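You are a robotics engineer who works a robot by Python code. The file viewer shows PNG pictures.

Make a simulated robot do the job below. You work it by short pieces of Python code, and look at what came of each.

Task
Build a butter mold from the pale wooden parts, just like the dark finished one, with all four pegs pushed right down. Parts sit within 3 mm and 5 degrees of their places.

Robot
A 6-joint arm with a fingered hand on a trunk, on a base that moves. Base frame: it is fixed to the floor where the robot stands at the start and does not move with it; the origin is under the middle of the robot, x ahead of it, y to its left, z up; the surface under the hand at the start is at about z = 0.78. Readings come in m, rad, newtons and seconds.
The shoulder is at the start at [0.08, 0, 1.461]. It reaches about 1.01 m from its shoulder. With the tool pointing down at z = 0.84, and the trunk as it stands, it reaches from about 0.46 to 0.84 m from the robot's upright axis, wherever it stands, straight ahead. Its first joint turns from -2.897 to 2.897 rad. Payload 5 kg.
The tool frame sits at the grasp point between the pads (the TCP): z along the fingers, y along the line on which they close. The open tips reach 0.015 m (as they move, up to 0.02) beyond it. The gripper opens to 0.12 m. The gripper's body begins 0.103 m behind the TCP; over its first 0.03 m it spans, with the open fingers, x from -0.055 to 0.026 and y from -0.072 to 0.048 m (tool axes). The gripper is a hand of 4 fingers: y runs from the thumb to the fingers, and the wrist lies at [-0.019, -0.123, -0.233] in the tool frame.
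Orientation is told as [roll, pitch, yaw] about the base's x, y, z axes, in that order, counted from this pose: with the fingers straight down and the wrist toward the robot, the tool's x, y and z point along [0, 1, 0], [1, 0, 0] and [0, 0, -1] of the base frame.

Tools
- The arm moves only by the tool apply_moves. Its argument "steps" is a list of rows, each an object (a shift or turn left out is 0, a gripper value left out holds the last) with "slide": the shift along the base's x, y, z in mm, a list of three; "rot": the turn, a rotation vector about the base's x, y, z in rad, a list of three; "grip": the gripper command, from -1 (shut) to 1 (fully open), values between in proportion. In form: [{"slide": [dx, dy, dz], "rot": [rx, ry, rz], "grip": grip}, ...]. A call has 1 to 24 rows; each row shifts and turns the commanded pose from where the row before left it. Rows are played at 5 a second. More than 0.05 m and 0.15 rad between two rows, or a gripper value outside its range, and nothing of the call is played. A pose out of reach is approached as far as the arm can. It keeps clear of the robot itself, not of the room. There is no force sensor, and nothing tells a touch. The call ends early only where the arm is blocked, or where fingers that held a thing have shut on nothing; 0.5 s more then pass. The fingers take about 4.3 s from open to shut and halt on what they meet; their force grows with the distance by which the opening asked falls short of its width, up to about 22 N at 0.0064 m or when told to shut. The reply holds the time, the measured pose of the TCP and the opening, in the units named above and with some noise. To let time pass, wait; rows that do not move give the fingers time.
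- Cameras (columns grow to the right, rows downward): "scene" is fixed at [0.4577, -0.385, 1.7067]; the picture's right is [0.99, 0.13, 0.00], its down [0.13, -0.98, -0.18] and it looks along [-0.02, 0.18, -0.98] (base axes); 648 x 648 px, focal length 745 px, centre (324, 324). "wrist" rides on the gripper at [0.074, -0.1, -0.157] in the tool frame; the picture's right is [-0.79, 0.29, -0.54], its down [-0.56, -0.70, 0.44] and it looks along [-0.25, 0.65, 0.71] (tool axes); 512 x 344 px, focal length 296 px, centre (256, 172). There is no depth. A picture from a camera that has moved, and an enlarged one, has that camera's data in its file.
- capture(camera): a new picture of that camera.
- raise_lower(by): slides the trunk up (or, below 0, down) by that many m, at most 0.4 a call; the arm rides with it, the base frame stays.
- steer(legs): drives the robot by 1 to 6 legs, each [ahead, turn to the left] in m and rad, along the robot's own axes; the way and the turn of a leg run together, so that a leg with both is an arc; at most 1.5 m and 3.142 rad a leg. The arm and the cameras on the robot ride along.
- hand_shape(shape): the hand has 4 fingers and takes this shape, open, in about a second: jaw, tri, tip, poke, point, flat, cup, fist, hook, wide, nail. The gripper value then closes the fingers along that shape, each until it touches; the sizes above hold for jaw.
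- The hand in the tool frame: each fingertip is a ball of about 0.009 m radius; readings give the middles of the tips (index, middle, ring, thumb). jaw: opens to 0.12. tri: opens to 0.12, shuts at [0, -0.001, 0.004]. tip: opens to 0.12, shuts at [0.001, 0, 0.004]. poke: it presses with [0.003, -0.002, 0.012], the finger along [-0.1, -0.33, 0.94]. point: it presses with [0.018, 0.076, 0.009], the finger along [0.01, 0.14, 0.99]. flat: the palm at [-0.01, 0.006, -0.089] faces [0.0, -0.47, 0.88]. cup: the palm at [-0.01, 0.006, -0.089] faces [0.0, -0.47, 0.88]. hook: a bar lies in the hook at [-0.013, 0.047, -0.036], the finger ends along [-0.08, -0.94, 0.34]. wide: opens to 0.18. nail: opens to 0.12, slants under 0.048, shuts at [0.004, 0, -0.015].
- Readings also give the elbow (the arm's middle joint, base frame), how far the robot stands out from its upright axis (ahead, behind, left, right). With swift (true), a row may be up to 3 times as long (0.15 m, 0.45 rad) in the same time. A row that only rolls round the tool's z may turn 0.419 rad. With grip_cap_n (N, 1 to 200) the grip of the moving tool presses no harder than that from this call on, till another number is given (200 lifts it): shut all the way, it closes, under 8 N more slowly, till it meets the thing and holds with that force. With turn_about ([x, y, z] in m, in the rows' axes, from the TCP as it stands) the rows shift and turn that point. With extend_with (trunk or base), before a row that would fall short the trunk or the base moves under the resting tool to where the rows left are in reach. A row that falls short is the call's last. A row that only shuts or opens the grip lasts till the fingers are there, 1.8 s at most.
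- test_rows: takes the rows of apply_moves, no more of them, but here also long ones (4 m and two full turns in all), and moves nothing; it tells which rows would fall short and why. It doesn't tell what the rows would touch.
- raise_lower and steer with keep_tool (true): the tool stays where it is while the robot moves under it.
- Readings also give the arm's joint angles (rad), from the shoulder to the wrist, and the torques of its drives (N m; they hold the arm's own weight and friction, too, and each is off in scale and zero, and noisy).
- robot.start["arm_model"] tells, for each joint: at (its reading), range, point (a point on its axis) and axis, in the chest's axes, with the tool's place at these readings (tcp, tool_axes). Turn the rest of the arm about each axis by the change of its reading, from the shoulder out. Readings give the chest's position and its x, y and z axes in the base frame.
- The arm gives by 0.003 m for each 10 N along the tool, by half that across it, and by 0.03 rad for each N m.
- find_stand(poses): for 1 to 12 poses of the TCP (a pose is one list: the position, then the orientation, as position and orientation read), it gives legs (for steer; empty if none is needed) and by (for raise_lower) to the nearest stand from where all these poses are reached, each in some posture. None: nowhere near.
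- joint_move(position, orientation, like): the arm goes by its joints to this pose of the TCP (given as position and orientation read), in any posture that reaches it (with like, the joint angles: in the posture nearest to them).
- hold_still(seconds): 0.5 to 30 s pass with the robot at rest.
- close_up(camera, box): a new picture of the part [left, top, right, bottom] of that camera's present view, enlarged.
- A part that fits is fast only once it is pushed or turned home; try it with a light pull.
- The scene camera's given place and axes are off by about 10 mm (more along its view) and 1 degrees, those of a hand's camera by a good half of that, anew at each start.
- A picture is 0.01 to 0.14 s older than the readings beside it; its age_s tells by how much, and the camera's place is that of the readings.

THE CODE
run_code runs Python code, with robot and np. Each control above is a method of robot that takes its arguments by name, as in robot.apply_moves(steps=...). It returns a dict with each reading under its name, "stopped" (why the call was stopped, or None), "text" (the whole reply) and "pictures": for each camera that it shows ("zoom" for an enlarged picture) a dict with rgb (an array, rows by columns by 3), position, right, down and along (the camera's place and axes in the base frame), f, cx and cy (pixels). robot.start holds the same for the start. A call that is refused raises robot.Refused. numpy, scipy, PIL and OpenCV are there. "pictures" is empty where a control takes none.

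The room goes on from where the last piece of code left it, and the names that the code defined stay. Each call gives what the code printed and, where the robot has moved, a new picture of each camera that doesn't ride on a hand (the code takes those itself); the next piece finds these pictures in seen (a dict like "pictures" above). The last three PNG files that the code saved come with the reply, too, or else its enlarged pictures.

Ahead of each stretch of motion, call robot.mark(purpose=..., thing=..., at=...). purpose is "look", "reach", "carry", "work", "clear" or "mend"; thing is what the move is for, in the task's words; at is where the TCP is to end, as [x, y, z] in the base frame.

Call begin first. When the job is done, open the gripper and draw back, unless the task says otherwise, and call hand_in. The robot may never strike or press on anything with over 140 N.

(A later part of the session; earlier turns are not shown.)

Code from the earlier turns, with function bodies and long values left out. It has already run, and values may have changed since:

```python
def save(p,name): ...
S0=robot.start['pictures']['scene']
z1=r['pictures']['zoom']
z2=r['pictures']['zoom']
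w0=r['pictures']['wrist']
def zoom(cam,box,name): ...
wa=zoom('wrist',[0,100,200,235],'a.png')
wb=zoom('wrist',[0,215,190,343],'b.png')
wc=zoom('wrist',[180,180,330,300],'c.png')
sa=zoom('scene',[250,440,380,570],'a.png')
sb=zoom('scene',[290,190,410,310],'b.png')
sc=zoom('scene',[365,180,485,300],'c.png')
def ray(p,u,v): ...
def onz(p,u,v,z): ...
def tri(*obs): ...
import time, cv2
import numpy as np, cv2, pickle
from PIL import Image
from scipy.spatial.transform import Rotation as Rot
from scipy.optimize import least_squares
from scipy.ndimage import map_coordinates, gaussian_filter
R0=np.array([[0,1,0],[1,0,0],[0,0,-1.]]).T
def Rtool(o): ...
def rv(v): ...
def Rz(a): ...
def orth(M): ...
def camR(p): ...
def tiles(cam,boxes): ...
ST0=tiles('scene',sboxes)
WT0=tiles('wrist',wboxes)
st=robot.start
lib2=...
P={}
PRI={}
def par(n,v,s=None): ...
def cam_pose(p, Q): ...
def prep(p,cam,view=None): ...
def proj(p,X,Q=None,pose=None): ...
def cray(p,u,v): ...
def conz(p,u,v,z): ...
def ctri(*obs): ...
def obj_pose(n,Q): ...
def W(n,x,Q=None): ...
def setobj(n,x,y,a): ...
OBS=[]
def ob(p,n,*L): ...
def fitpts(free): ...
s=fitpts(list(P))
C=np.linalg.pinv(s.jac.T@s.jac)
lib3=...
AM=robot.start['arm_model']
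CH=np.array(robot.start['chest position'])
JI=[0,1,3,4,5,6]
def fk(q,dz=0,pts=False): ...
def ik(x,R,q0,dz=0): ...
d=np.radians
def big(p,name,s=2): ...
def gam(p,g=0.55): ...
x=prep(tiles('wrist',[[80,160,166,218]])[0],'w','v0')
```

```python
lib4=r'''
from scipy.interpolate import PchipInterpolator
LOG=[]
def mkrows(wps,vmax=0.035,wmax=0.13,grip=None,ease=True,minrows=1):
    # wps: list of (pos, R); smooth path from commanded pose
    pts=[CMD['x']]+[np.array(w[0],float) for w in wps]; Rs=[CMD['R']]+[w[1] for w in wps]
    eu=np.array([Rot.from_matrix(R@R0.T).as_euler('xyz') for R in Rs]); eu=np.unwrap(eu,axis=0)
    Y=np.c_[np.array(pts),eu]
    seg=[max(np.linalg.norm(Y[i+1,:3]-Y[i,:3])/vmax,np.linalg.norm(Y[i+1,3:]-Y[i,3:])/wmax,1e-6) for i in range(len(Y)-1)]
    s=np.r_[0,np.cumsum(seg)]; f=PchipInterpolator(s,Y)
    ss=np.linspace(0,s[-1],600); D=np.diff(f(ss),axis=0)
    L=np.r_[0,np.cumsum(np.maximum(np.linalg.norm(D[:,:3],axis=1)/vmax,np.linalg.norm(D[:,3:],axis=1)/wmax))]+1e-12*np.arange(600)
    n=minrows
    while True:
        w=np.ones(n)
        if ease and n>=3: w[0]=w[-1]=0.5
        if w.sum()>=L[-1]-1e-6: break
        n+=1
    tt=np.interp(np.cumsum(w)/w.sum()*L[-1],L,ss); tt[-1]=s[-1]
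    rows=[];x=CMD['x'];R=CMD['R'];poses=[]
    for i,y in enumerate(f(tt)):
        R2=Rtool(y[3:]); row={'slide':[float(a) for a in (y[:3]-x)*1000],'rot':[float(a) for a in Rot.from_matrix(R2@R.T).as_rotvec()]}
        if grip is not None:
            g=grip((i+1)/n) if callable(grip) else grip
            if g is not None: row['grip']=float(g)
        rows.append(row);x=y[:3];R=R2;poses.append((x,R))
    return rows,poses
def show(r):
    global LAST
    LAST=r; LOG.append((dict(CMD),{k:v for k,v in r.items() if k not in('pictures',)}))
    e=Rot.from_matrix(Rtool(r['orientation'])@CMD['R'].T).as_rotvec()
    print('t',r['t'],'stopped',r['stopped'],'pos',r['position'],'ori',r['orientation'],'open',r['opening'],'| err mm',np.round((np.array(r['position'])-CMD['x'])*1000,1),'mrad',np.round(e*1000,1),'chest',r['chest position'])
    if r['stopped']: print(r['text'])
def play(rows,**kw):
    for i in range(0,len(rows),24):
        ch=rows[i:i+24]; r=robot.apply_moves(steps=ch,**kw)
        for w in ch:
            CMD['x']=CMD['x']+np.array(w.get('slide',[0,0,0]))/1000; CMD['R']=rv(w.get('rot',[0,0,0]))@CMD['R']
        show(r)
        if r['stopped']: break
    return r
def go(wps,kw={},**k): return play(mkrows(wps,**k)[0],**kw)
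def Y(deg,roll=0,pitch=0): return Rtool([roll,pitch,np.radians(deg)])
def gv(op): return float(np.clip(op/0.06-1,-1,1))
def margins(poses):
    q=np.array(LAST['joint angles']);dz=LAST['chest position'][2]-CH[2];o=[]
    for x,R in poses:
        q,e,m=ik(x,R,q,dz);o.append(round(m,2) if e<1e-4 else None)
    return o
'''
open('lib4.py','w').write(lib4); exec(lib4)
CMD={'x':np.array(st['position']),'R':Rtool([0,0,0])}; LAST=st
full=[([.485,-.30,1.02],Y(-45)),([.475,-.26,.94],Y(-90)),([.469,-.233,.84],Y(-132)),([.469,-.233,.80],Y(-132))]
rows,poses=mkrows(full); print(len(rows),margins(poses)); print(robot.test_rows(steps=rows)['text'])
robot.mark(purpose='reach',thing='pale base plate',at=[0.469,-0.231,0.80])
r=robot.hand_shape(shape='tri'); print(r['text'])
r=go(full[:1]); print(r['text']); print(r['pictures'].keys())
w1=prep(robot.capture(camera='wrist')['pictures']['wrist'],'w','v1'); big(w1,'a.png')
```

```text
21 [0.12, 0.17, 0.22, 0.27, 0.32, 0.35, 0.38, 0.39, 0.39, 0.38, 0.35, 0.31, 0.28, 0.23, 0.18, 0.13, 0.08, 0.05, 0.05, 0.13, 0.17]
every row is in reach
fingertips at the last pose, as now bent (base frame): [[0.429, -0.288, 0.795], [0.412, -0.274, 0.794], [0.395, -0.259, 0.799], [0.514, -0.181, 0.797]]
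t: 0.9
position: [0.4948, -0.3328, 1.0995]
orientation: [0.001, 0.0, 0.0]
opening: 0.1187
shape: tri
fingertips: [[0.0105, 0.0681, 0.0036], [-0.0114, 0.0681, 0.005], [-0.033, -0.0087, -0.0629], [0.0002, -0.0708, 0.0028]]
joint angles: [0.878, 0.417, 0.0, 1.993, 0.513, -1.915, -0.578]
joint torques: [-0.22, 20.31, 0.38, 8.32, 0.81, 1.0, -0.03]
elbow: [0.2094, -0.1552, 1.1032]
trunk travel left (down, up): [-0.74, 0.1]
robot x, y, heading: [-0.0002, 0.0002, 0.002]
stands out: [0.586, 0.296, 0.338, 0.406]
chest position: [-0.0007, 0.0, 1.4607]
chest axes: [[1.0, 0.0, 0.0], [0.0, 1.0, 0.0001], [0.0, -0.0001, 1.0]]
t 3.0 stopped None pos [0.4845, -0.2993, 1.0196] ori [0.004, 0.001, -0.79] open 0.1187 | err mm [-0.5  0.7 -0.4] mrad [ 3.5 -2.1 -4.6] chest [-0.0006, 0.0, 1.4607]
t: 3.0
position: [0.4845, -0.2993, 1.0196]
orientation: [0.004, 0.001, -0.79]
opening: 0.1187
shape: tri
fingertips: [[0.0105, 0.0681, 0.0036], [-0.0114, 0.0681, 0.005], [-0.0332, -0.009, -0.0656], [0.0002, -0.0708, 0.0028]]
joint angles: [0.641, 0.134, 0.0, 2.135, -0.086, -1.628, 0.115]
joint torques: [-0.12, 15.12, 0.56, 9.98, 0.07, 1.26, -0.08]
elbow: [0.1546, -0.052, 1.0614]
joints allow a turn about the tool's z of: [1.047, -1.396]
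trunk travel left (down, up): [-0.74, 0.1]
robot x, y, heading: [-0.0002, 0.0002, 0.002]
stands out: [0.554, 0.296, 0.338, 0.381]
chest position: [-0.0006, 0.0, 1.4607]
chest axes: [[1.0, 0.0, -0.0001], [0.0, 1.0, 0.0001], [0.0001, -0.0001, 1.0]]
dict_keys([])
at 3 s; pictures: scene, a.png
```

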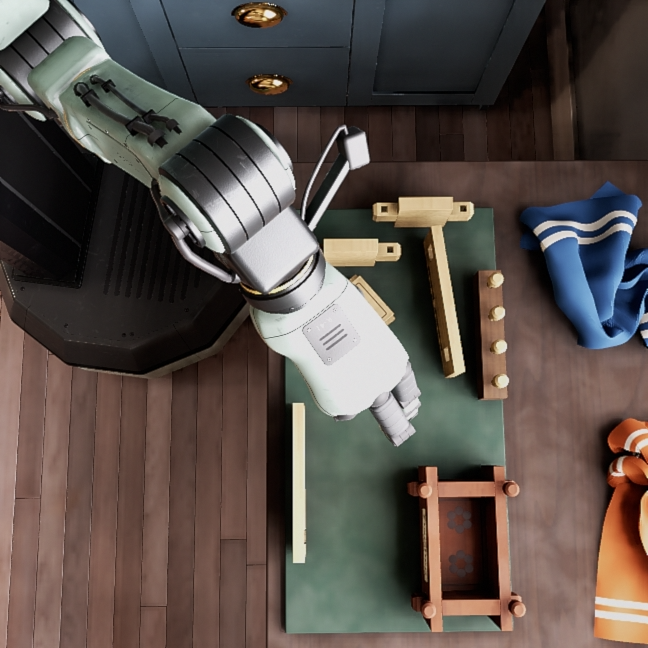

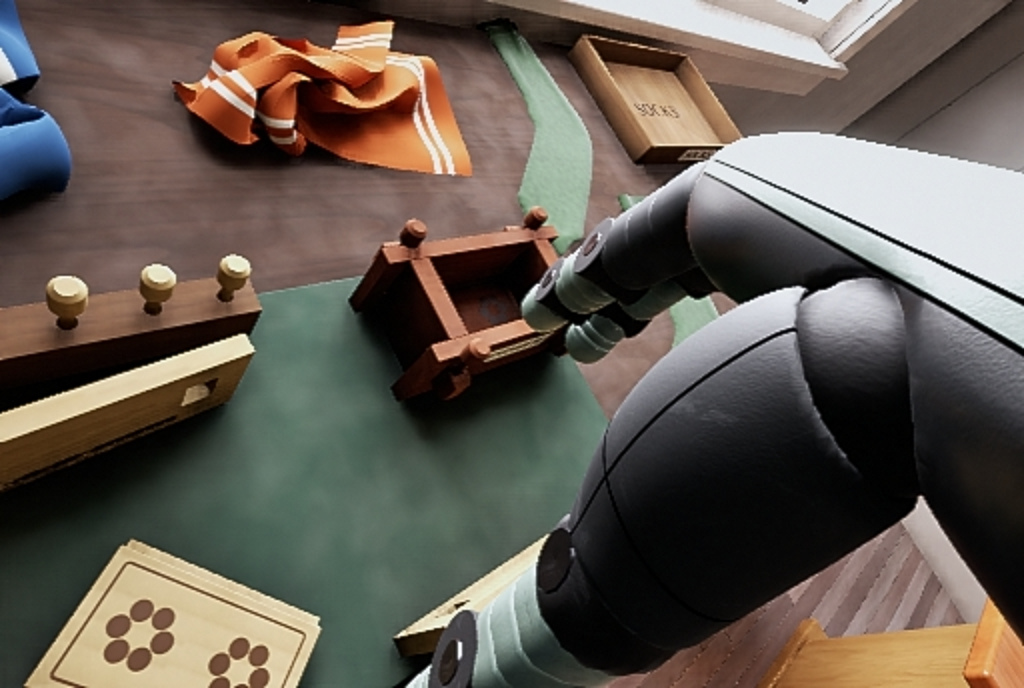

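```python
lib5=r'''
def boxE(x0,x1,y0,y1,z0,z1):
    E=[]
    for y in (y0,y1):
        for z in (z0,z1): E.append([(x0,y,z),(x1,y,z)])
    for x in (x0,x1):
        for z in (z0,z1): E.append([(x,y0,z),(x,y1,z)])
        for y in (y0,y1): E.append([(x,y,z0),(x,y,z1)])
    return E
def ring(c): return [[c[i],c[(i+1)%len(c)]] for i in range(len(c))]
def rx(x,y0,y1,z0,z1): return ring([(x,y0,z0),(x,y1,z0),(x,y1,z1),(x,y0,z1)])
class NS:
    def __init__(s,d): s.__dict__=d
def g_side(Q):
    q=NS(Q);E=boxE(-q.Ts,q.Ts,-q.Ls,q.Ls,0,q.Hs);B=[(-q.Ts,q.Ts,-q.Ls,q.Ls,0,q.zm0),(-q.Ts,q.Ts,-q.Ls,q.Ls,q.zm1,q.Hs),(-q.Ts,q.Ts,-q.ym+q.wm,q.ym-q.wm,0,q.Hs),(-q.Ts,q.Ts,q.ym+q.wm,q.Ls,0,q.Hs),(-q.Ts,q.Ts,-q.Ls,-q.ym-q.wm,0,q.Hs)]
    for s in (1,-1):
        for x in (q.Ts,-q.Ts): E+=rx(x,s*q.ym-q.wm,s*q.ym+q.wm,q.zm0,q.zm1)
    E+=rx(q.Ts,-q.yg,q.yg,q.zg0,q.zg1)
    return np.array(E),np.array(B)
def g_end(Q):
    q=NS(Q);E=boxE(-q.Le,q.Le,-q.Te,q.Te,0,q.He);B=[(-q.Le,q.Le,-q.Te,q.Te,0,q.He),(-q.xc,q.xc,-q.Tt,q.Tt,q.zt0,q.zt1)]
    for f in (.33,.66,1): 
        x=q.xc+f*(q.xt-q.xc);c=f*q.ct;B.append((-x,x,-q.Tt+c,q.Tt-c,q.zt0+c,q.zt1-c))
    for s in (1,-1):
        for y in (-q.Tt,q.Tt):
            for z in (q.zt0,q.zt1): E.append([(s*q.Le,y,z),(s*q.xc,y,z)])
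        E+=rx(s*q.xc,-q.Tt,q.Tt,q.zt0,q.zt1)+rx(s*q.xt,-q.Tt+q.ct,q.Tt-q.ct,q.zt0+q.ct,q.zt1-q.ct)
        E+=ring([(s*q.xh+a*q.wh,b*q.wh,q.zt1) for a,b in((-1,-1),(1,-1),(1,1),(-1,1))])
    return np.array(E),np.array(B)
def g_plate(Q):
    q=NS(Q);E=boxE(-q.Wp,q.Wp,-q.Lp,q.Lp,0,q.Hp);B=[(-q.Wp,q.Wp,-q.Lp,q.Lp,0,q.Hp),(-q.xq,q.xq,-q.yq,q.yq,q.zq0,q.zq1)]
    for s in (1,-1):
        E+=rx(s*q.xq,-q.yq,q.yq,q.zq0,q.zq1)
    return np.array(E),np.array(B)
def g_hold(Q):
    q=NS(Q);b=(-q.Kx,q.Kx,-q.Ky,q.Ky,0,q.Kz);return np.array(boxE(*b)),np.array([b])
def g_mat(Q):
    q=NS(Q);return np.array(ring([(-q.Mx,-q.My,0),(q.Mx,-q.My,0),(q.Mx,q.My,0),(-q.Mx,q.My,0)])),np.zeros((0,6))
def g_fin(Q):
    Es,Bs=g_side(Q);Ee,Be=g_end(Q);E=[];B=[];dx=Q['Le']+Q['Ts']+Q['gapF']
    for s in (1,-1):
        E+= [Es[:12]+[s*dx,0,0],Ee+[0,s*Q['ym'],0]]
        B+= [Bs+[s*dx,s*dx,0,0,0,0],Be+[0,0,s*Q['ym'],s*Q['ym'],0,0]]
        for t in (1,-1):
            x=s*Q['xh'];y=t*Q['ym'];B.append(np.array([[x-.008,x+.008,y-.008,y+.008,Q['Hs'],Q['Hs']+.02],[x-.0045,x+.0045,y-.0045,y+.0045,.03,Q['Hs']]]))
    B.append(np.array([[-Q['Le'],Q['Le'],-Q['ym'],Q['ym'],0,Q['Hp']]]))
    return np.concatenate(E),np.concatenate(B)
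GEO={'A':g_side,'B':g_side,'E':g_end,'P':g_plate,'K':g_hold,'M':g_mat,'F':g_fin}
def visible(o,X,objs,Q,eps=0.00012):
    vis=np.ones(len(X),bool)
    for n in objs:
        t,R=obj_pose(n,Q);B=GEO[n[0]](Q)[1]
        ol=(o-t)@R;D=(X-t)@R-ol;D[np.abs(D)<1e-12]=1e-12
        for b in B:
            lo=b[0::2]+eps;hi=b[1::2]-eps
            if b[4]==0: lo[2]=-0.002
            t1=(lo-ol)/D;t2=(hi-ol)/D
            tn=np.minimum(t1,t2).max(1);tf=np.maximum(t1,t2).min(1)
            vis&=~((tn<tf)&(tn<1))
    return vis
def okcol(n,c):
    r,g,b=c[...,0]+1,c[...,1]+1,c[...,2]+1
    if n[0] in 'FK': return (r>1.25*g)&(r>1.35*b)&(r>12)
    if n[0]=='M': return (g>1.08*r)&(g>20)
    return (r>=g*0.99)&(g>0.70*r)&(b<0.93*g)&(r>35)
def samples(p,objs,use=None,step=9):
    pose=cam_pose(p,P);o=pose[0];H,Wd=p['rgb'].shape[:2];out=[]
    for n in objs:
        E=W(n,GEO[n[0]](P)[0])
        if ((E-o)@pose[1][:,2]).min()<0.02 and n[0]!='M': continue
        for i,e in enumerate(E):
            dep=max(((e-o)@pose[1][:,2]).mean(),0.15)
            m=int(min(np.linalg.norm(e[1]-e[0])*p['f']/dep/2,3000))+2
            t=(np.arange(m)+.5)/m;X=e[0]+t[:,None]*(e[1]-e[0]);k=(X-o)@pose[1][:,2]>0.03;t=t[k];X=X[k]
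            if len(t)<2: continue
            uv=proj(p,X,pose=pose);s=np.linalg.norm(uv-uv[0],axis=1)
            if s[-1]<9: continue
            d=(uv[-1]-uv[0])/s[-1]
            k=(uv[:,0]>8)&(uv[:,0]<Wd-8)&(uv[:,1]>8)&(uv[:,1]<H-8)&(s>4)&(s<s[-1]-4)
            if not k.any(): continue
            out.append([n,i,t[k],X[k],uv[k],d,s[k]])
    if not out: return []
    vis=visible(o,np.concatenate([a[3] for a in out]),objs,P);j=0;res=[]
    for n,i,t,X,uv,d,s in out:
        v=vis[j:j+len(t)];j+=len(t)
        if v.any(): res.append((n,i,t[v],uv[v],d,s[v]))
    return res
def measure(p,objs,rad=5,step=9,use=None,amb=4):
    from scipy.spatial import cKDTree
    if 'sm' not in p: p['sm']=gaussian_filter(p['rgb'].astype(np.float32),(0.7,0.7,0))
    S=samples(p,objs);M=[]
    if not S: return M
    allp=np.concatenate([a[3] for a in S]);ids=np.concatenate([[k]*len(a[3]) for k,a in enumerate(S)]);T=cKDTree(allp)
    off=np.arange(-rad-3,rad+3.01,0.5)
    for k,(n,i,t,uv,d,s) in enumerate(S):
        if use is not None and n not in use: continue
        if (n[0],i) in SKIP: continue
        _,ix=np.unique((s//step).astype(int),return_index=True);t=t[ix];uv=uv[ix]
        nb=T.query_ball_point(uv,2*rad);lim=np.full(len(t),float(rad))
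        for j,l in enumerate(nb):
            l=[a for a in l if ids[a]!=k]
            if l:
                dm=np.linalg.norm(allp[l]-uv[j],axis=1).min();lim[j]=-1 if dm<amb else min(rad,dm/2)
        g=lim>0;t=t[g];uv=uv[g];lim=lim[g]
        if len(t)==0: continue
        nr=np.array([-d[1],d[0]])
        G=uv[:,None,None,:]+off[None,:,None,None]*nr+np.arange(-3,3.1,1)[None,None,:,None]*d-0.5
        C=np.stack([map_coordinates(p['sm'][...,c],[G[...,1],G[...,0]],order=1,mode='nearest').mean(2) for c in range(3)],-1)
        D=np.zeros(C.shape[:2]);D[:,2:-2]=np.linalg.norm(C[:,4:]-C[:,:-4],axis=2)
        T2=[];U=[]
        for j in range(len(t)):
            dj=np.where(np.abs(off)<=lim[j],D[j],0);m=int(dj.argmax())
            if dj[m]<10 or D[j,m-1]>dj[m] or D[j,m+1]>dj[m]: continue
            a,b,c=D[j,m-1:m+2];x=off[m]+0.5*0.5*(a-c)/(a-2*b+c-1e-9)
            if not okcol(n,C[j,[max(m-5,0),min(m+5,len(off)-1)]]).any(): continue
            u=uv[j]+x*nr
            if 'mask' in p and p['mask'](p,u): continue
            T2.append(t[j]);U.append(u)
        if T2: M.append((n,i,np.array(T2),np.array(U),nr))
    return M
SKIP=set()
def pack(M):
    out=[]
    for n in dict.fromkeys(m[0] for m in M):
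        L=[m for m in M if m[0]==n]
        out.append((n,np.concatenate([[m[1]]*len(m[2]) for m in L]),np.concatenate([m[2] for m in L]),np.concatenate([m[3] for m in L]),np.concatenate([[m[4]]*len(m[2]) for m in L]),np.concatenate([[min(1,(3/len(m[2]))**.5)]*len(m[2]) for m in L])))
    return out
def resid(p,Q,cache):
    key=('c',p['cam'],p['view'])
    if key not in cache: cache[key]=cam_pose(p,Q)
    r=[]
    for n,ei,t,U,N,w in p['M']:
        if n not in cache:
            if n[0]+'_' not in cache: cache[n[0]+'_']=GEO[n[0]](Q)[0]
            cache[n]=W(n,cache[n[0]+'_'],Q)
        E=cache[n][ei];X=E[:,0]+t[:,None]*(E[:,1]-E[:,0])
        r.append(((proj(p,X,pose=cache[key])-U)*N).sum(1))
    return np.concatenate(r) if r else np.zeros(0)
def solve(pics,free,sig=0.5,c=1.0,it=4,extra=None):
    free=list(free);w0=np.concatenate([m[5] for p in pics for m in p['M']])/sig
    def f(Q):
        ca={};return np.concatenate([resid(p,Q,ca) for p in pics])
    r0=f(P);J=np.zeros((len(r0),len(free)))
    e0=np.array(extra(P)) if extra else np.zeros(0);Je=np.zeros((len(e0),len(free)))
    for j,k in enumerate(free):
        Q=dict(P);Q[k]+=1e-6;J[:,j]=(f(Q)-r0)/1e-6
        if extra: Je[:,j]=(np.array(extra(Q))-e0)/1e-6
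    pw=np.array([1/PRI[k][1] if k in PRI else 1/0.2 for k in free]);pr=np.array([P[k]-PRI[k][0] if k in PRI else 0 for k in free])
    dx=np.zeros(len(free))
    for _ in range(12):
        r=r0+J@dx;w=w0**2/(1+(r/c)**2)
        H=J.T@(J*w[:,None])+np.diag(pw**2)+Je.T@Je;dx=-np.linalg.solve(H,J.T@(w*r0)+pw**2*pr+Je.T@e0)
    for k,v in zip(free,dx): P[k]+=v
    r=r0+J@dx
    global SD;SD=dict(zip(free,np.sqrt(np.diag(np.linalg.inv(H)))))
    return len(r),round(float(np.median(np.abs(r))*1.48),2),round(float((np.abs(r)>1.5).mean()),3)
def refit(pics,free,rads=(8,4,3),others=[],extra=None,use=None,quiet=False):
    for rad in rads:
        for p in pics: p['M']=pack(measure(p,p['objs'],rad,use=use or p.get('use')))
        s=solve(pics+others,free,c=max(0.7,rad/4),extra=extra)
    if not quiet: print('fit n,sigma,outl',s)
def pp(keys): print(' | '.join('%s %.2f±%.2f'%(k,P[k]*1000,SD.get(k,0)*1000) for k in keys))
def overlay(p,s=1,g=0.7,objs=None):
    im=(255*(p['rgb']/255.)**g).astype(np.uint8);im=cv2.resize(im,None,fx=s,fy=s,interpolation=cv2.INTER_CUBIC)
    for n,i,t,uv,d,_ in samples(p,objs or p['objs']):
        for u in uv[::2]:
            x,y=(u*s).astype(int);im[y,x]=(255,0,0); 
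            if s>1: im[y,x-1]=(255,0,0);im[y-1,x]=(255,0,0);im[y-1,x-1]=(255,0,0)
    return im
def sheet(ims,name,cols=2):
    h=max(i.shape[0] for i in ims);w=max(i.shape[1] for i in ims);rows=-(-len(ims)//cols);o=np.zeros((h*rows,w*min(cols,len(ims)),3),np.uint8)
    for k,i in enumerate(ims): o[k//cols*h:k//cols*h+i.shape[0],k%cols*w:k%cols*w+i.shape[1]]=i
    Image.fromarray(o).save(name)
def newview(v,st=0.0005,sr=0.0015):
    for k in 'xyz': par(v+'.t'+k,0,st);par(v+'.r'+k,0,sr)
    return K(v)
def K(*ns): return [k for n in ns for k in P if k.startswith(n+'.')]
def shots(cam,boxes,view,objs):
    L=[prep(p,cam[0],view) for p in tiles(cam,boxes)]
    for p in L: p['objs']=list(objs)
    return L
def wb4(*xy): return [[x,y,x+128,y+86] for x,y in xy]
def sb6(*xy): return [[x,y,x+108,y+108] for x,y in xy]
'''
open('lib5.py','w').write(lib5); exec(lib5)
for k,v in dict(Tt=P['Te'],xt=.0615,ct=.0025,yq=.052,zq0=.007,Kx=.0135,Ky=.07,Kz=.045).items(): par(k,v,0.02)
par('gapF',0,0.001)
c=[conz(z2,*u,P['z0']+.045) for u in [(536,245),(597,244),(615,588),(551,590)]]; print(c)
m=np.mean(c,0); setobj('K',m[0],m[1],0.167); P['Ky']=np.linalg.norm(c[0]-c[3])/2; P['Kx']=np.linalg.norm(c[0]-c[1])/2
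O0=['A','B','E1','E2','PL','K','F','M']
for p in ST0+WT0: p['objs']=O0
WT1=shots('wrist',wb4((0,115),(10,160),(0,258),(60,258),(165,95),(165,135),(185,250)),'v1',O0)
ST1=shots('scene',sb6((250,385),(250,470),(420,300),(400,445)),None,O0)
newview('v0');newview('v1')
sheet([overlay(p) for p in WT1[:6]],'a.png'); sheet([overlay(p) for p in ST1],'b.png')
```

```text
[array([ 0.6216, -0.1479,  0.8369]), array([ 0.6488, -0.1438,  0.8369]), array([ 0.6706, -0.2969,  0.8369]), array([ 0.6429, -0.3014,  0.8369])]
at 3 s; pictures: a.png, b.png
```

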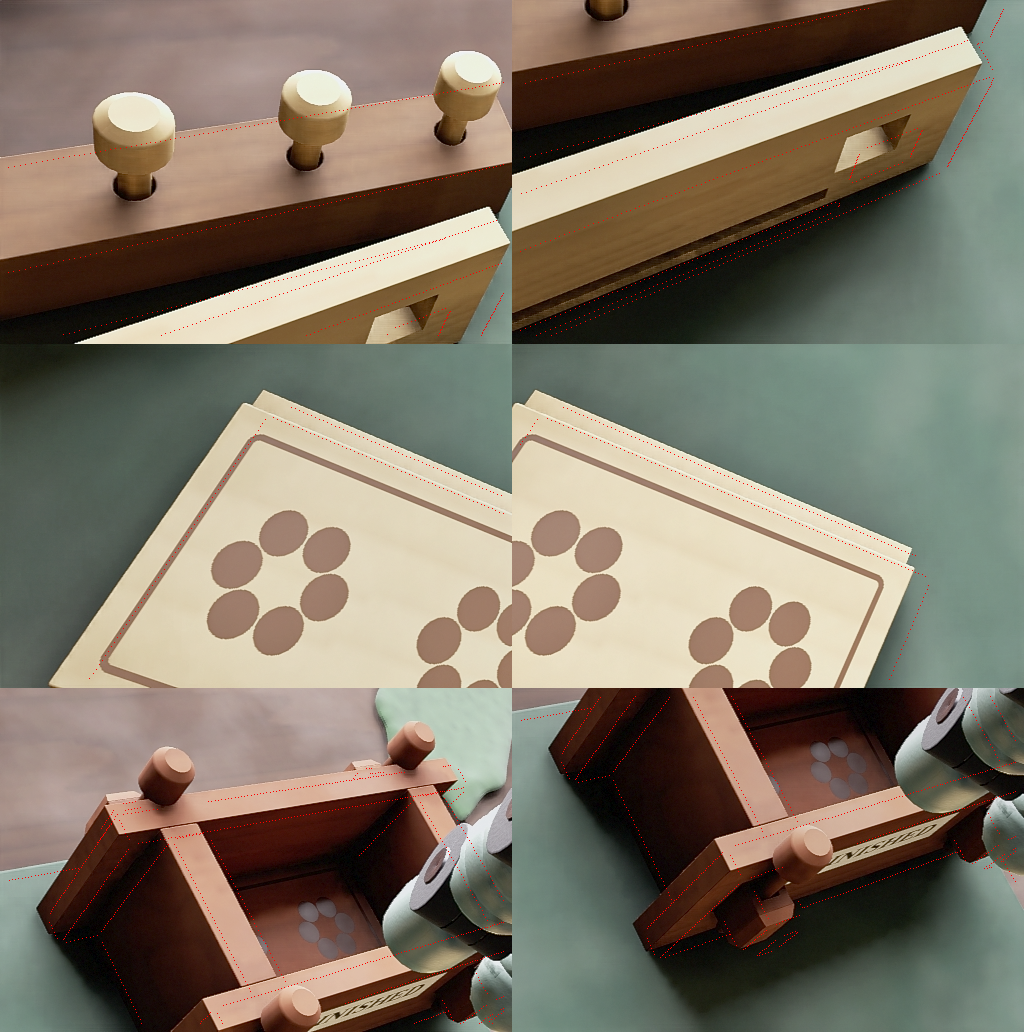

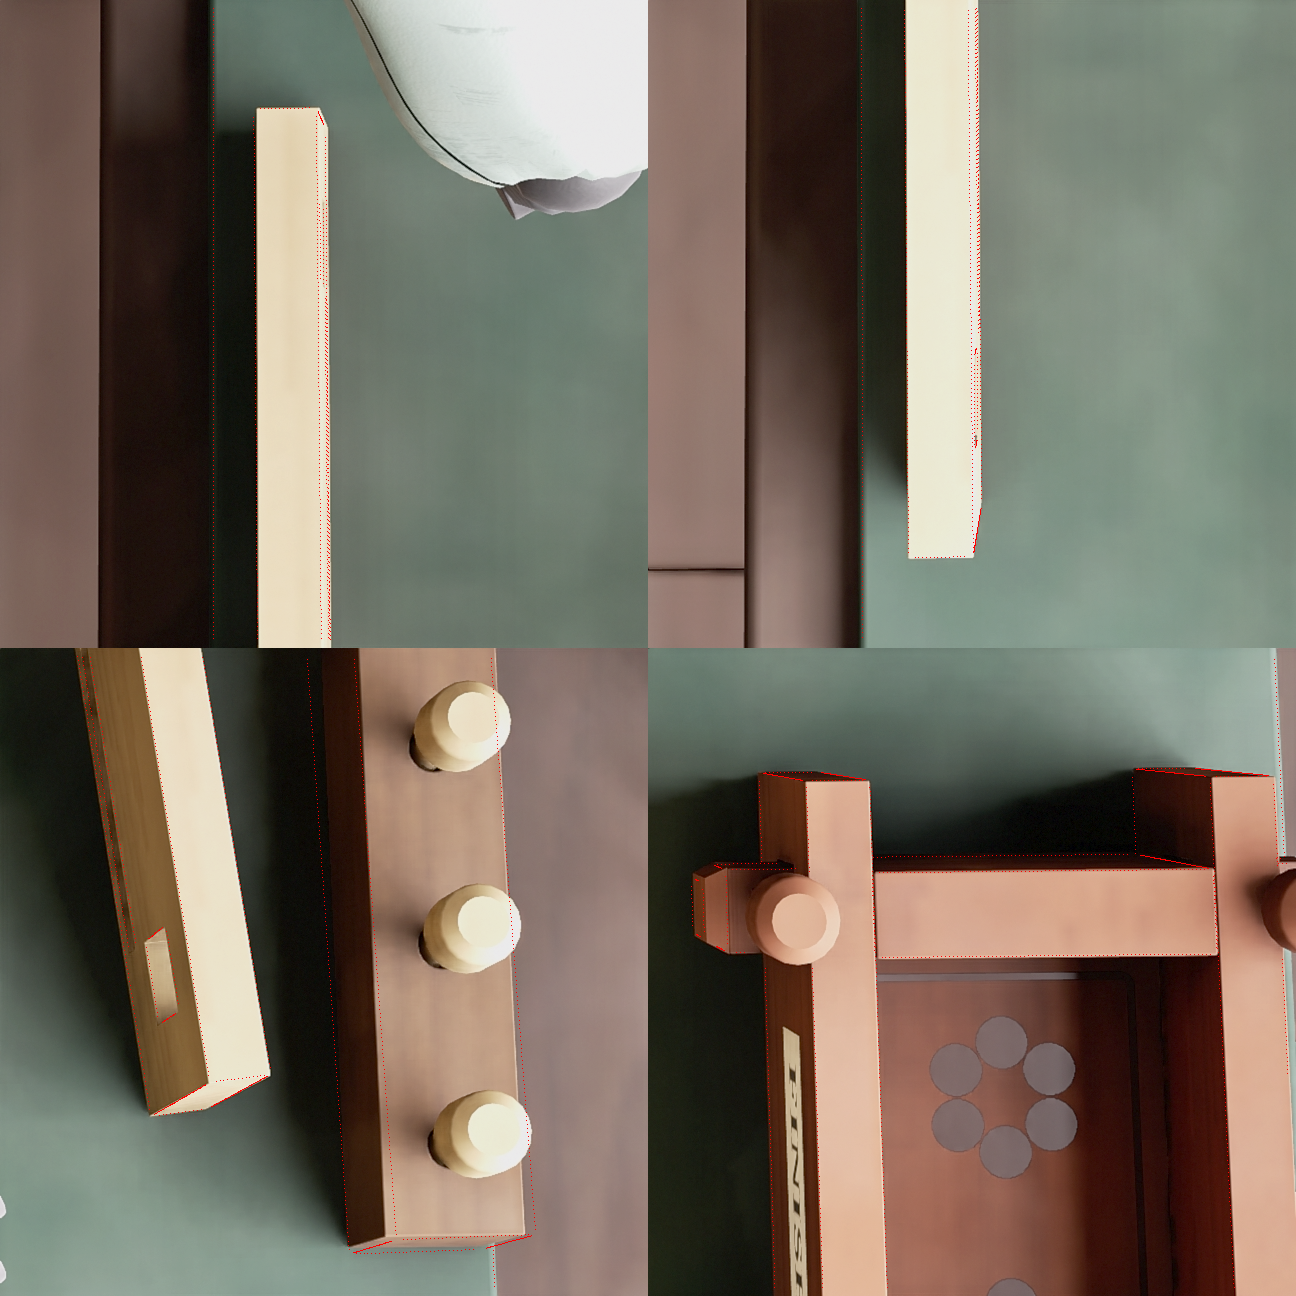

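```python
ob(WT1[1],'B',('-Ts,Ls,Hs',(450,27)),('Ts,Ls,Hs',(470,62)),('Ts,ym+wm,zm1',(398,115)),('Ts,ym-wm,zm0',(323,172)),('Ts,yg,zg1',(316,189)))
ob(WT1[2],'PL',('Wp,Lp,Hp',(244,59)),('xq,yq,zq1',(263,46)),('-Wp,Lp,Hp',(49,340)))
ob(WT1[3],'PL',('Wp,-Lp,Hp',(403,223)),('xq,-yq,zq1',(400,205)))
ob(WT1[4],'F',('Le+2*Ts,Ls,Hs',(104,115)),('Le,Ls,Hs',(119,147)),('Le+2*Ts,-Ls,Hs',(446,72)),('Le+2*Ts,Ls,0',(36,220)))
ob(WT1[5],'F',('-Le,Ls,Hs',(203,150)),('-Le-2*Ts,Ls,0',(137,267)))
ob(ST1[0],'A',('-Ts,Ls,Hs',(257,108)),('Ts,Ls,Hs',(319,108)))
ob(ST1[2],'K',('-Kx,-Ky,Kz',(386,588)),('Kx,-Ky,Kz',(525,586)),('-Kx,-Ky,0',(347,596)))
ob(z2,'K',('-Kx,Ky,Kz',(536,245)),('Kx,Ky,Kz',(597,244)))
ob(wa,'K',('Kx,Ky,Kz',(231,86)),('-Kx,Ky,Kz',(206,119)),('Kx,-Ky,Kz',(473,205)),('-Kx,-Ky,Kz',(460,238)),('-Kx,-Ky,0',(440,259)))
OBS[:]=[(p,n,compile(e.replace('Lp,zq1','yq,zq1'),'e','eval'),uv,e) for p,n,_,uv,e in OBS]
PRI.pop('A.a',None)
s=fitpts(list(P)); print(np.median(np.abs(s.fun)))
ALL=ST0+WT0+WT1+ST1
t=time.time(); refit(ALL,list(P),rads=(6,4,3)); print(time.time()-t)
pp(P)
sheet([overlay(p) for p in WT1[:6]],'a.png'); sheet([overlay(p) for p in [ST0[0],ST0[5],ST0[1],ST0[11]]],'b.png')
```

```text
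0.3355773889185514
fit n,sigma,outl (6809, 0.2, 0.035)
4.822110891342163
stx 7.31±1.29 | srx -17.12±0.24 | sty -1.68±1.54 | sry 4.31±1.45 | stz -16.33±7.19 | srz 3.20±8.28 | wtx 0.14±3.09 | wrx 3.08±4.61 | wty 2.34±2.66 | wry -2.65±3.86 | wtz 9.73±4.15 | wrz 3.94±6.04 | z0 786.88±6.04 | Ls 89.15±0.72 | Ts 6.07±0.05 | Hs 70.82±0.58 | ym 64.14±0.52 | wm 8.68±0.07 | zm0 25.95±0.24 | zm1 51.03±0.43 | yg 50.00±20.00 | zg0 5.00±20.00 | zg1 12.00±20.00 | Le 32.31±0.26 | Te 8.02±0.07 | He 70.78±0.58 | zt0 26.33±0.23 | zt1 50.45±0.41 | xc 57.82±0.47 | xh 48.97±0.40 | wh 4.06±0.04 | Wp 32.30±0.26 | Lp 55.66±0.45 | Hp 17.98±0.26 | xq 37.71±0.31 | zq1 12.38±0.43 | E1.x 469.49±1.70 | E1.y -145.93±1.68 | E1.a 138.67±8.41 | E2.x 553.25±2.11 | E2.y -82.16±2.07 | E2.a 141.03±8.41 | B.x 591.48±1.44 | B.y -193.99±1.44 | B.a 3402.83±8.41 | PL.x 473.08±1.22 | PL.y -231.93±1.22 | PL.a -726.41±8.42 | A.x 444.58±1.57 | A.y -428.66±1.53 | A.a 140.75±8.41 | F.x 644.15±2.01 | F.y -475.82±1.93 | F.a 140.82±8.40 | M.x 550.29±1.03 | M.y -330.88±1.00 | M.a 140.79±8.40 | Mx 135.90±1.10 | My 262.52±2.12 | Tt 8.08±0.07 | xt 61.94±0.50 | ct 2.00±0.04 | yq 52.00±20.00 | zq0 7.00±20.00 | Kx 14.07±0.11 | Ky 78.87±0.64 | Kz 36.51±0.31 | gapF 0.33±0.02 | K.x 655.51±1.59 | K.y -223.54±1.61 | K.a 140.75±8.41 | v0.tx 0.01±0.50 | v0.rx -0.20±1.10 | v0.ty 0.02±0.50 | v0.ry -0.30±1.10 | v0.tz -0.08±0.47 | v0.rz -0.47±1.07 | v1.tx -0.03±0.50 | v1.rx 0.40±1.10 | v1.ty -0.02±0.50 | v1.ry -0.05±1.10 | v1.tz 0.05±0.47 | v1.rz 0.47±1.07
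at 3 s; pictures: a.png, b.png
```

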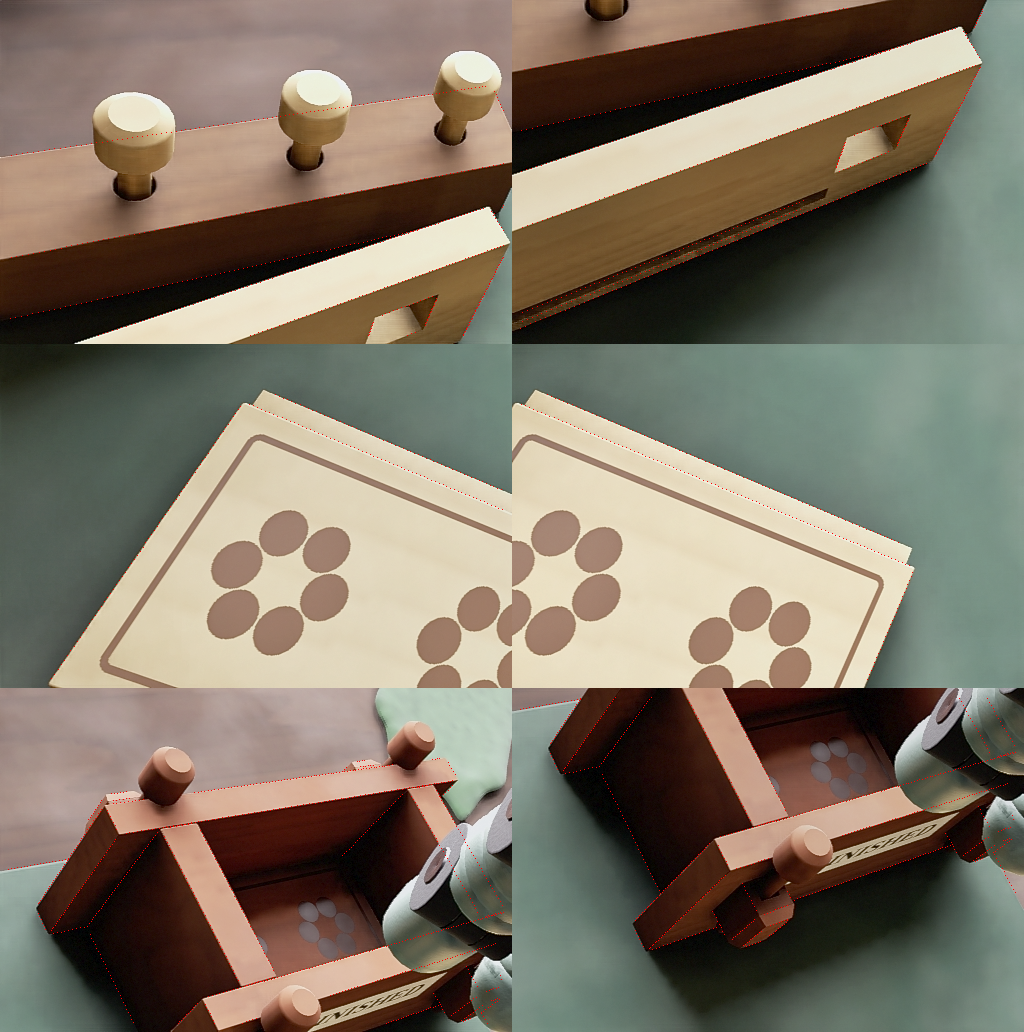

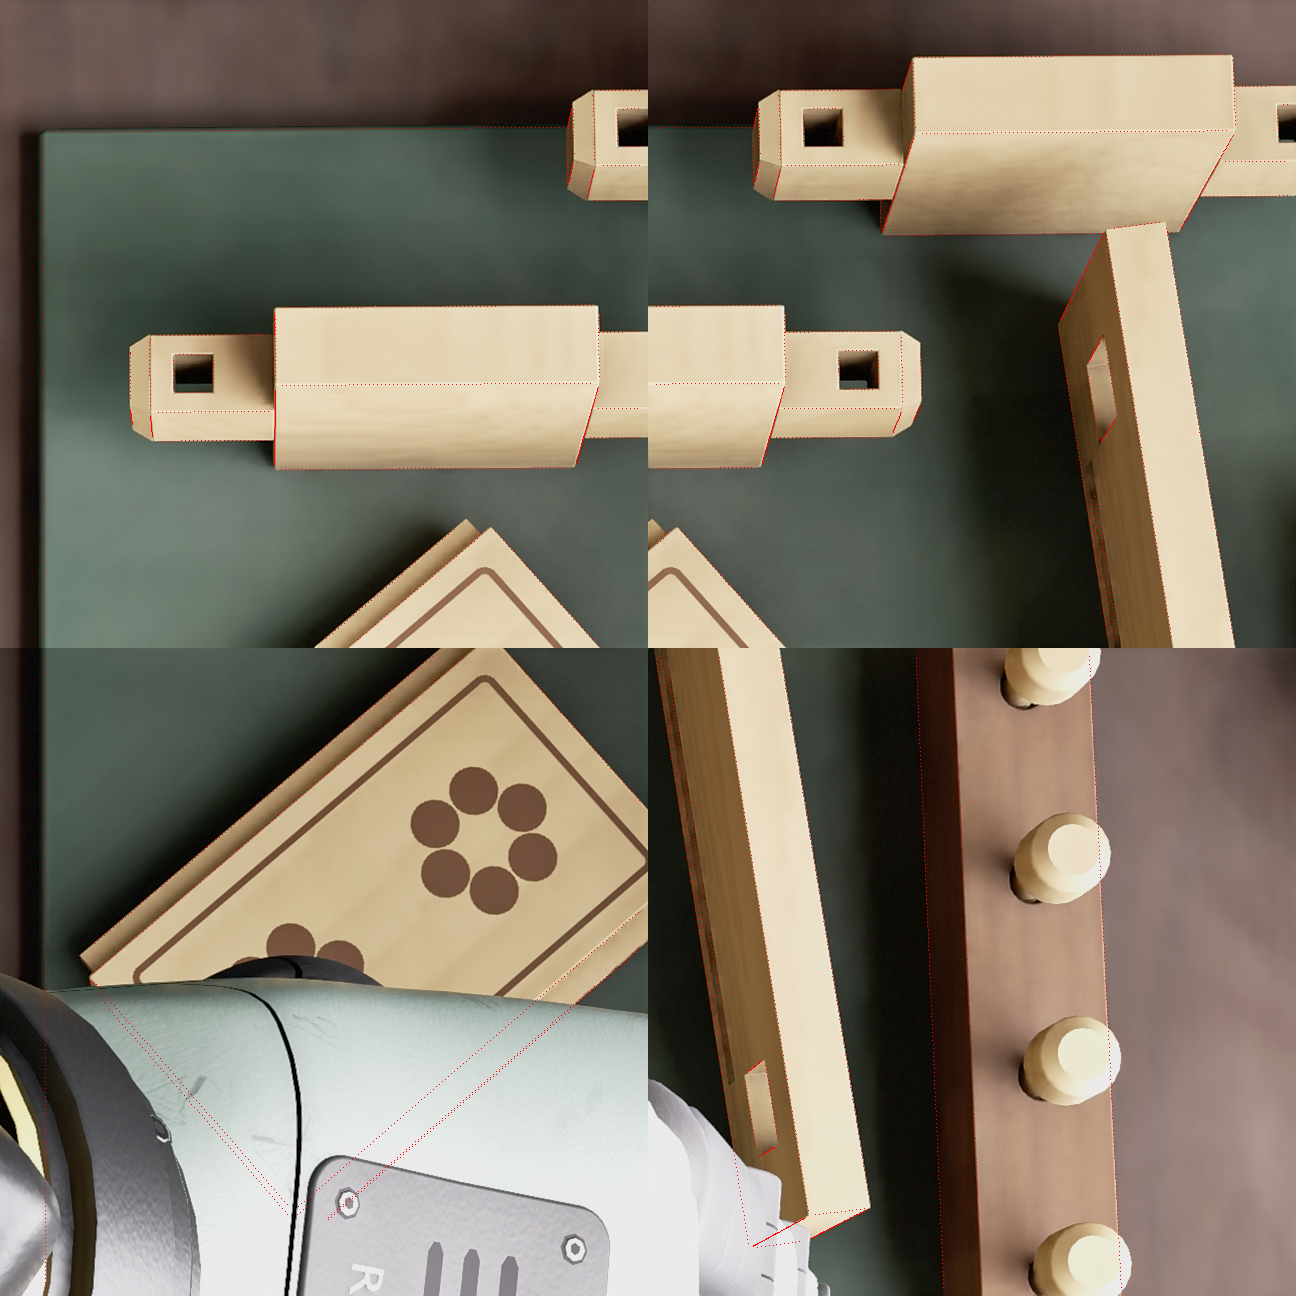

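```python
def okcol(n,c):
    r,g,b=c[...,0]+1,c[...,1]+1,c[...,2]+1
    if n[0] in 'FK': return (r>1.25*g)&(r>1.35*b)&(r>12)
    if n[0]=='M': return (g>1.08*r)&(g>20)
    return (r>=g*0.99)&(g>0.55*r)&(b<0.93*g)&(r>25)
FT1=shots('wrist',[[240,130,326,188]],'v1',[])
r=go([([.475,-.26,.94],Y(-90))])
w2=prep(robot.capture(camera='wrist')['pictures']['wrist'],'w','v2'); newview('v2'); sheet([overlay(w2,2,objs=O0)],'a.png'); big(gam(FT1[0]),'b.png')
```

```text
t 5.1 stopped None pos [0.4749, -0.2592, 0.9399] ori [-0.001, 0.001, -1.57] open 0.1187 | err mm [-0.1  0.8 -0.1] mrad [1.  1.  0.8] chest [-0.0007, 0.0001, 1.4607]
at 5 s; pictures: scene, a.png, b.png
```

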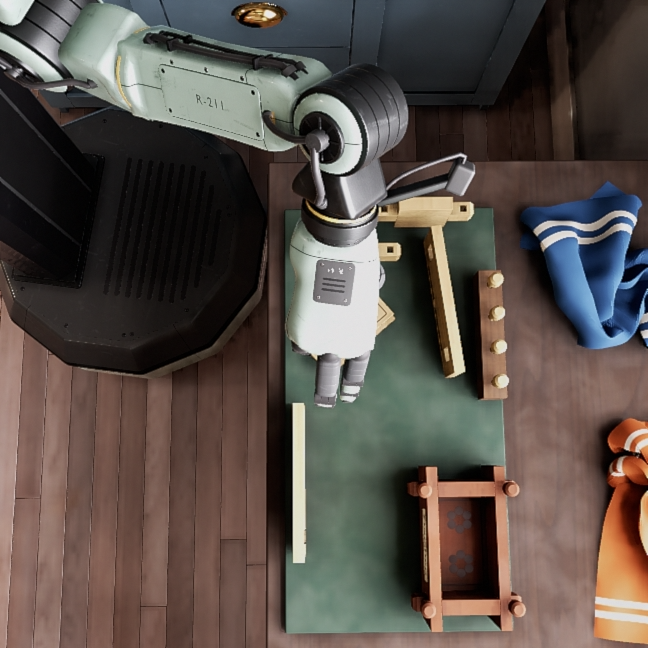

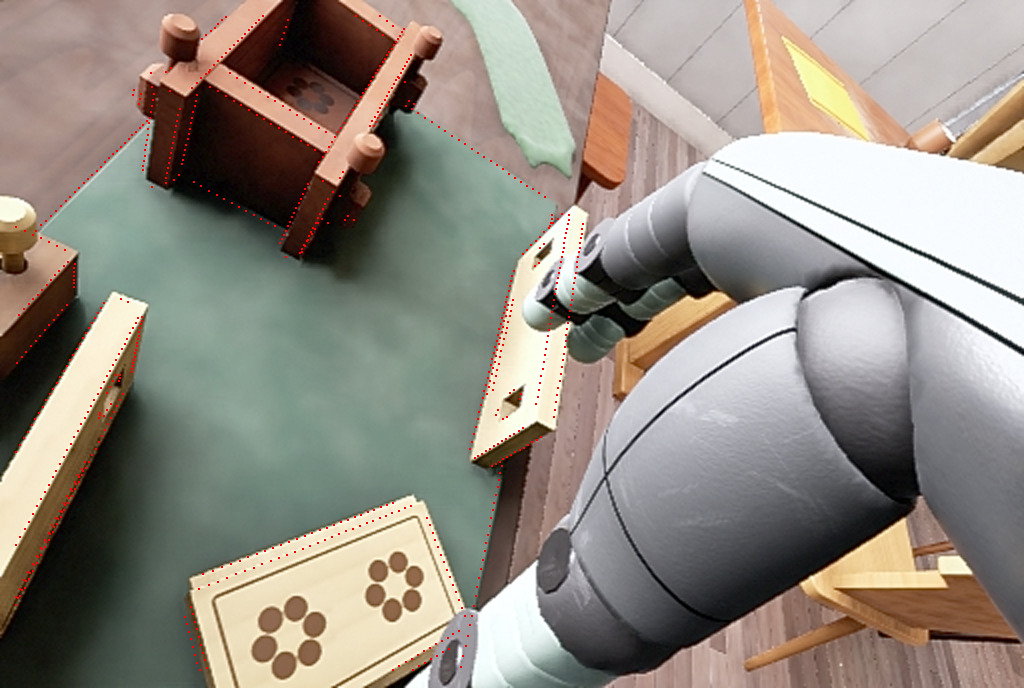

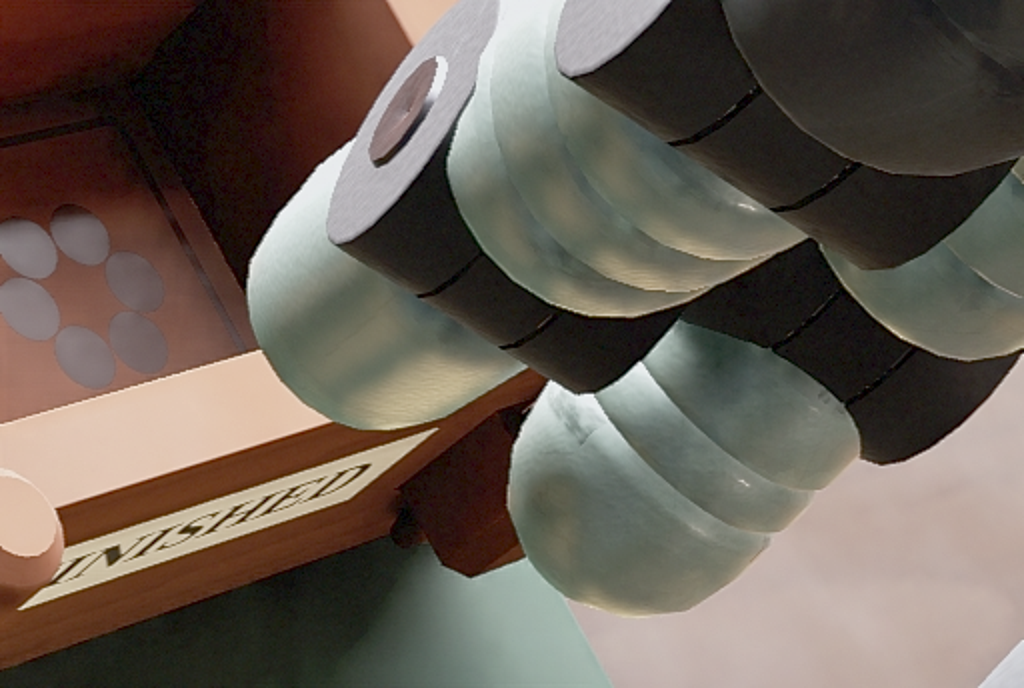

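```python
WT2=shots('wrist',wb4((60,0),(110,0),(70,55),(0,90),(0,140),(0,225),(85,258),(130,240),(205,95),(205,155)),'v2',O0)
AZ=shots('wrist',[[215,180,301,238],[225,100,311,158]],'v2',O0); WT2+=AZ
w2['objs']=O0
newview('v2',0.01,0.02); refit([w2],K('v2'),rads=(5,3,2)); refit(WT2,K('v2'),rads=(6,4))
for k in K('v2'): PRI[k]=(0,0.0005 if '.t' in k else 0.0015)
P.update(yg=.055,zg0=.0055,zg1=.0135,yq=.054)
DIM='Ls Ts Hs ym wm zm0 zm1 yg zg0 zg1 Le Te He zt0 zt1 xc xh wh Wp Lp Hp xq zq1 zq0 yq Tt xt ct Kx Ky Kz Mx My'.split()
for k in DIM: PRI[k]=(P[k],0.02)
ALL+=WT2
solve(ALL,list(P),c=30);solve(ALL,list(P),c=3)
refit(ALL,list(P),rads=(5,3)); pp(P)
sheet([cv2.resize(p['rgb'],None,fx=2,fy=2,interpolation=cv2.INTER_CUBIC) for p in AZ],'a.png',1)
sheet([overlay(p) for p in WT2[2:10]],'b.png')
```

```text
fit n,sigma,outl (208, 0.23, 0.005)
fit n,sigma,outl (1717, 0.36, 0.041)
fit n,sigma,outl (9564, 0.24, 0.032)
stx 6.92±0.97 | srx -17.05±0.22 | sty -1.07±1.25 | sry 4.51±1.42 | stz -12.84±5.93 | srz 3.08±8.13 | wtx 0.73±3.02 | wrx 3.36±4.51 | wty 2.72±2.54 | wry -3.60±3.76 | wtz 10.55±3.91 | wrz 3.24±5.92 | z0 788.93±5.55 | Ls 88.62±0.38 | Ts 6.02±0.03 | Hs 70.48±0.31 | ym 63.75±0.28 | wm 8.61±0.04 | zm0 26.01±0.14 | zm1 50.77±0.23 | yg 54.99±0.25 | zg0 6.74±0.11 | zg1 14.54±0.12 | Le 32.15±0.14 | Te 7.97±0.04 | He 70.40±0.31 | zt0 26.30±0.14 | zt1 50.25±0.22 | xc 57.50±0.25 | xh 48.67±0.21 | wh 4.04±0.02 | Wp 32.09±0.14 | Lp 55.33±0.24 | Hp 17.88±0.14 | xq 37.42±0.17 | zq1 12.59±0.39 | E1.x 469.22±1.27 | E1.y -147.32±0.91 | E1.a 138.67±8.27 | E2.x 552.47±1.74 | E2.y -83.93±1.04 | E2.a 141.21±8.26 | B.x 590.47±0.95 | B.y -195.09±0.85 | B.a 3402.91±8.26 | PL.x 472.81±0.70 | PL.y -232.80±0.70 | PL.a -726.13±8.26 | A.x 444.49±1.32 | A.y -428.34±1.02 | A.a 140.75±8.26 | F.x 642.87±1.73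 | F.y -475.22±1.37 | F.a 140.87±8.26 | M.x 549.57±0.65 | M.y -331.13±0.58 | M.a 140.82±8.26 | Mx 135.06±0.58 | My 260.94±1.13 | Tt 8.03±0.04 | xt 61.57±0.27 | ct 2.00±0.03 | yq 54.00±20.00 | zq0 7.00±20.00 | Kx 13.98±0.06 | Ky 78.39±0.34 | Kz 36.39±0.17 | gapF 0.31±0.02 | K.x 654.15±0.92 | K.y -224.45±1.22 | K.a 140.93±8.26 | v0.tx -0.08±0.46 | v0.rx -0.34±0.91 | v0.ty 0.11±0.46 | v0.ry -0.35±0.92 | v0.tz -0.20±0.45 | v0.rz -1.33±0.88 | v1.tx 0.07±0.33 | v1.rx -0.13±0.91 | v1.ty -0.25±0.33 | v1.ry -0.06±0.92 | v1.tz 0.37±0.30 | v1.rz -0.44±0.88 | v2.tx -0.00±0.46 | v2.rx 0.45±0.90 | v2.ty 0.14±0.45 | v2.ry -0.52±0.90 | v2.tz -0.20±0.45 | v2.rz 1.80±0.87
at 5 s; pictures: a.png, b.png
```

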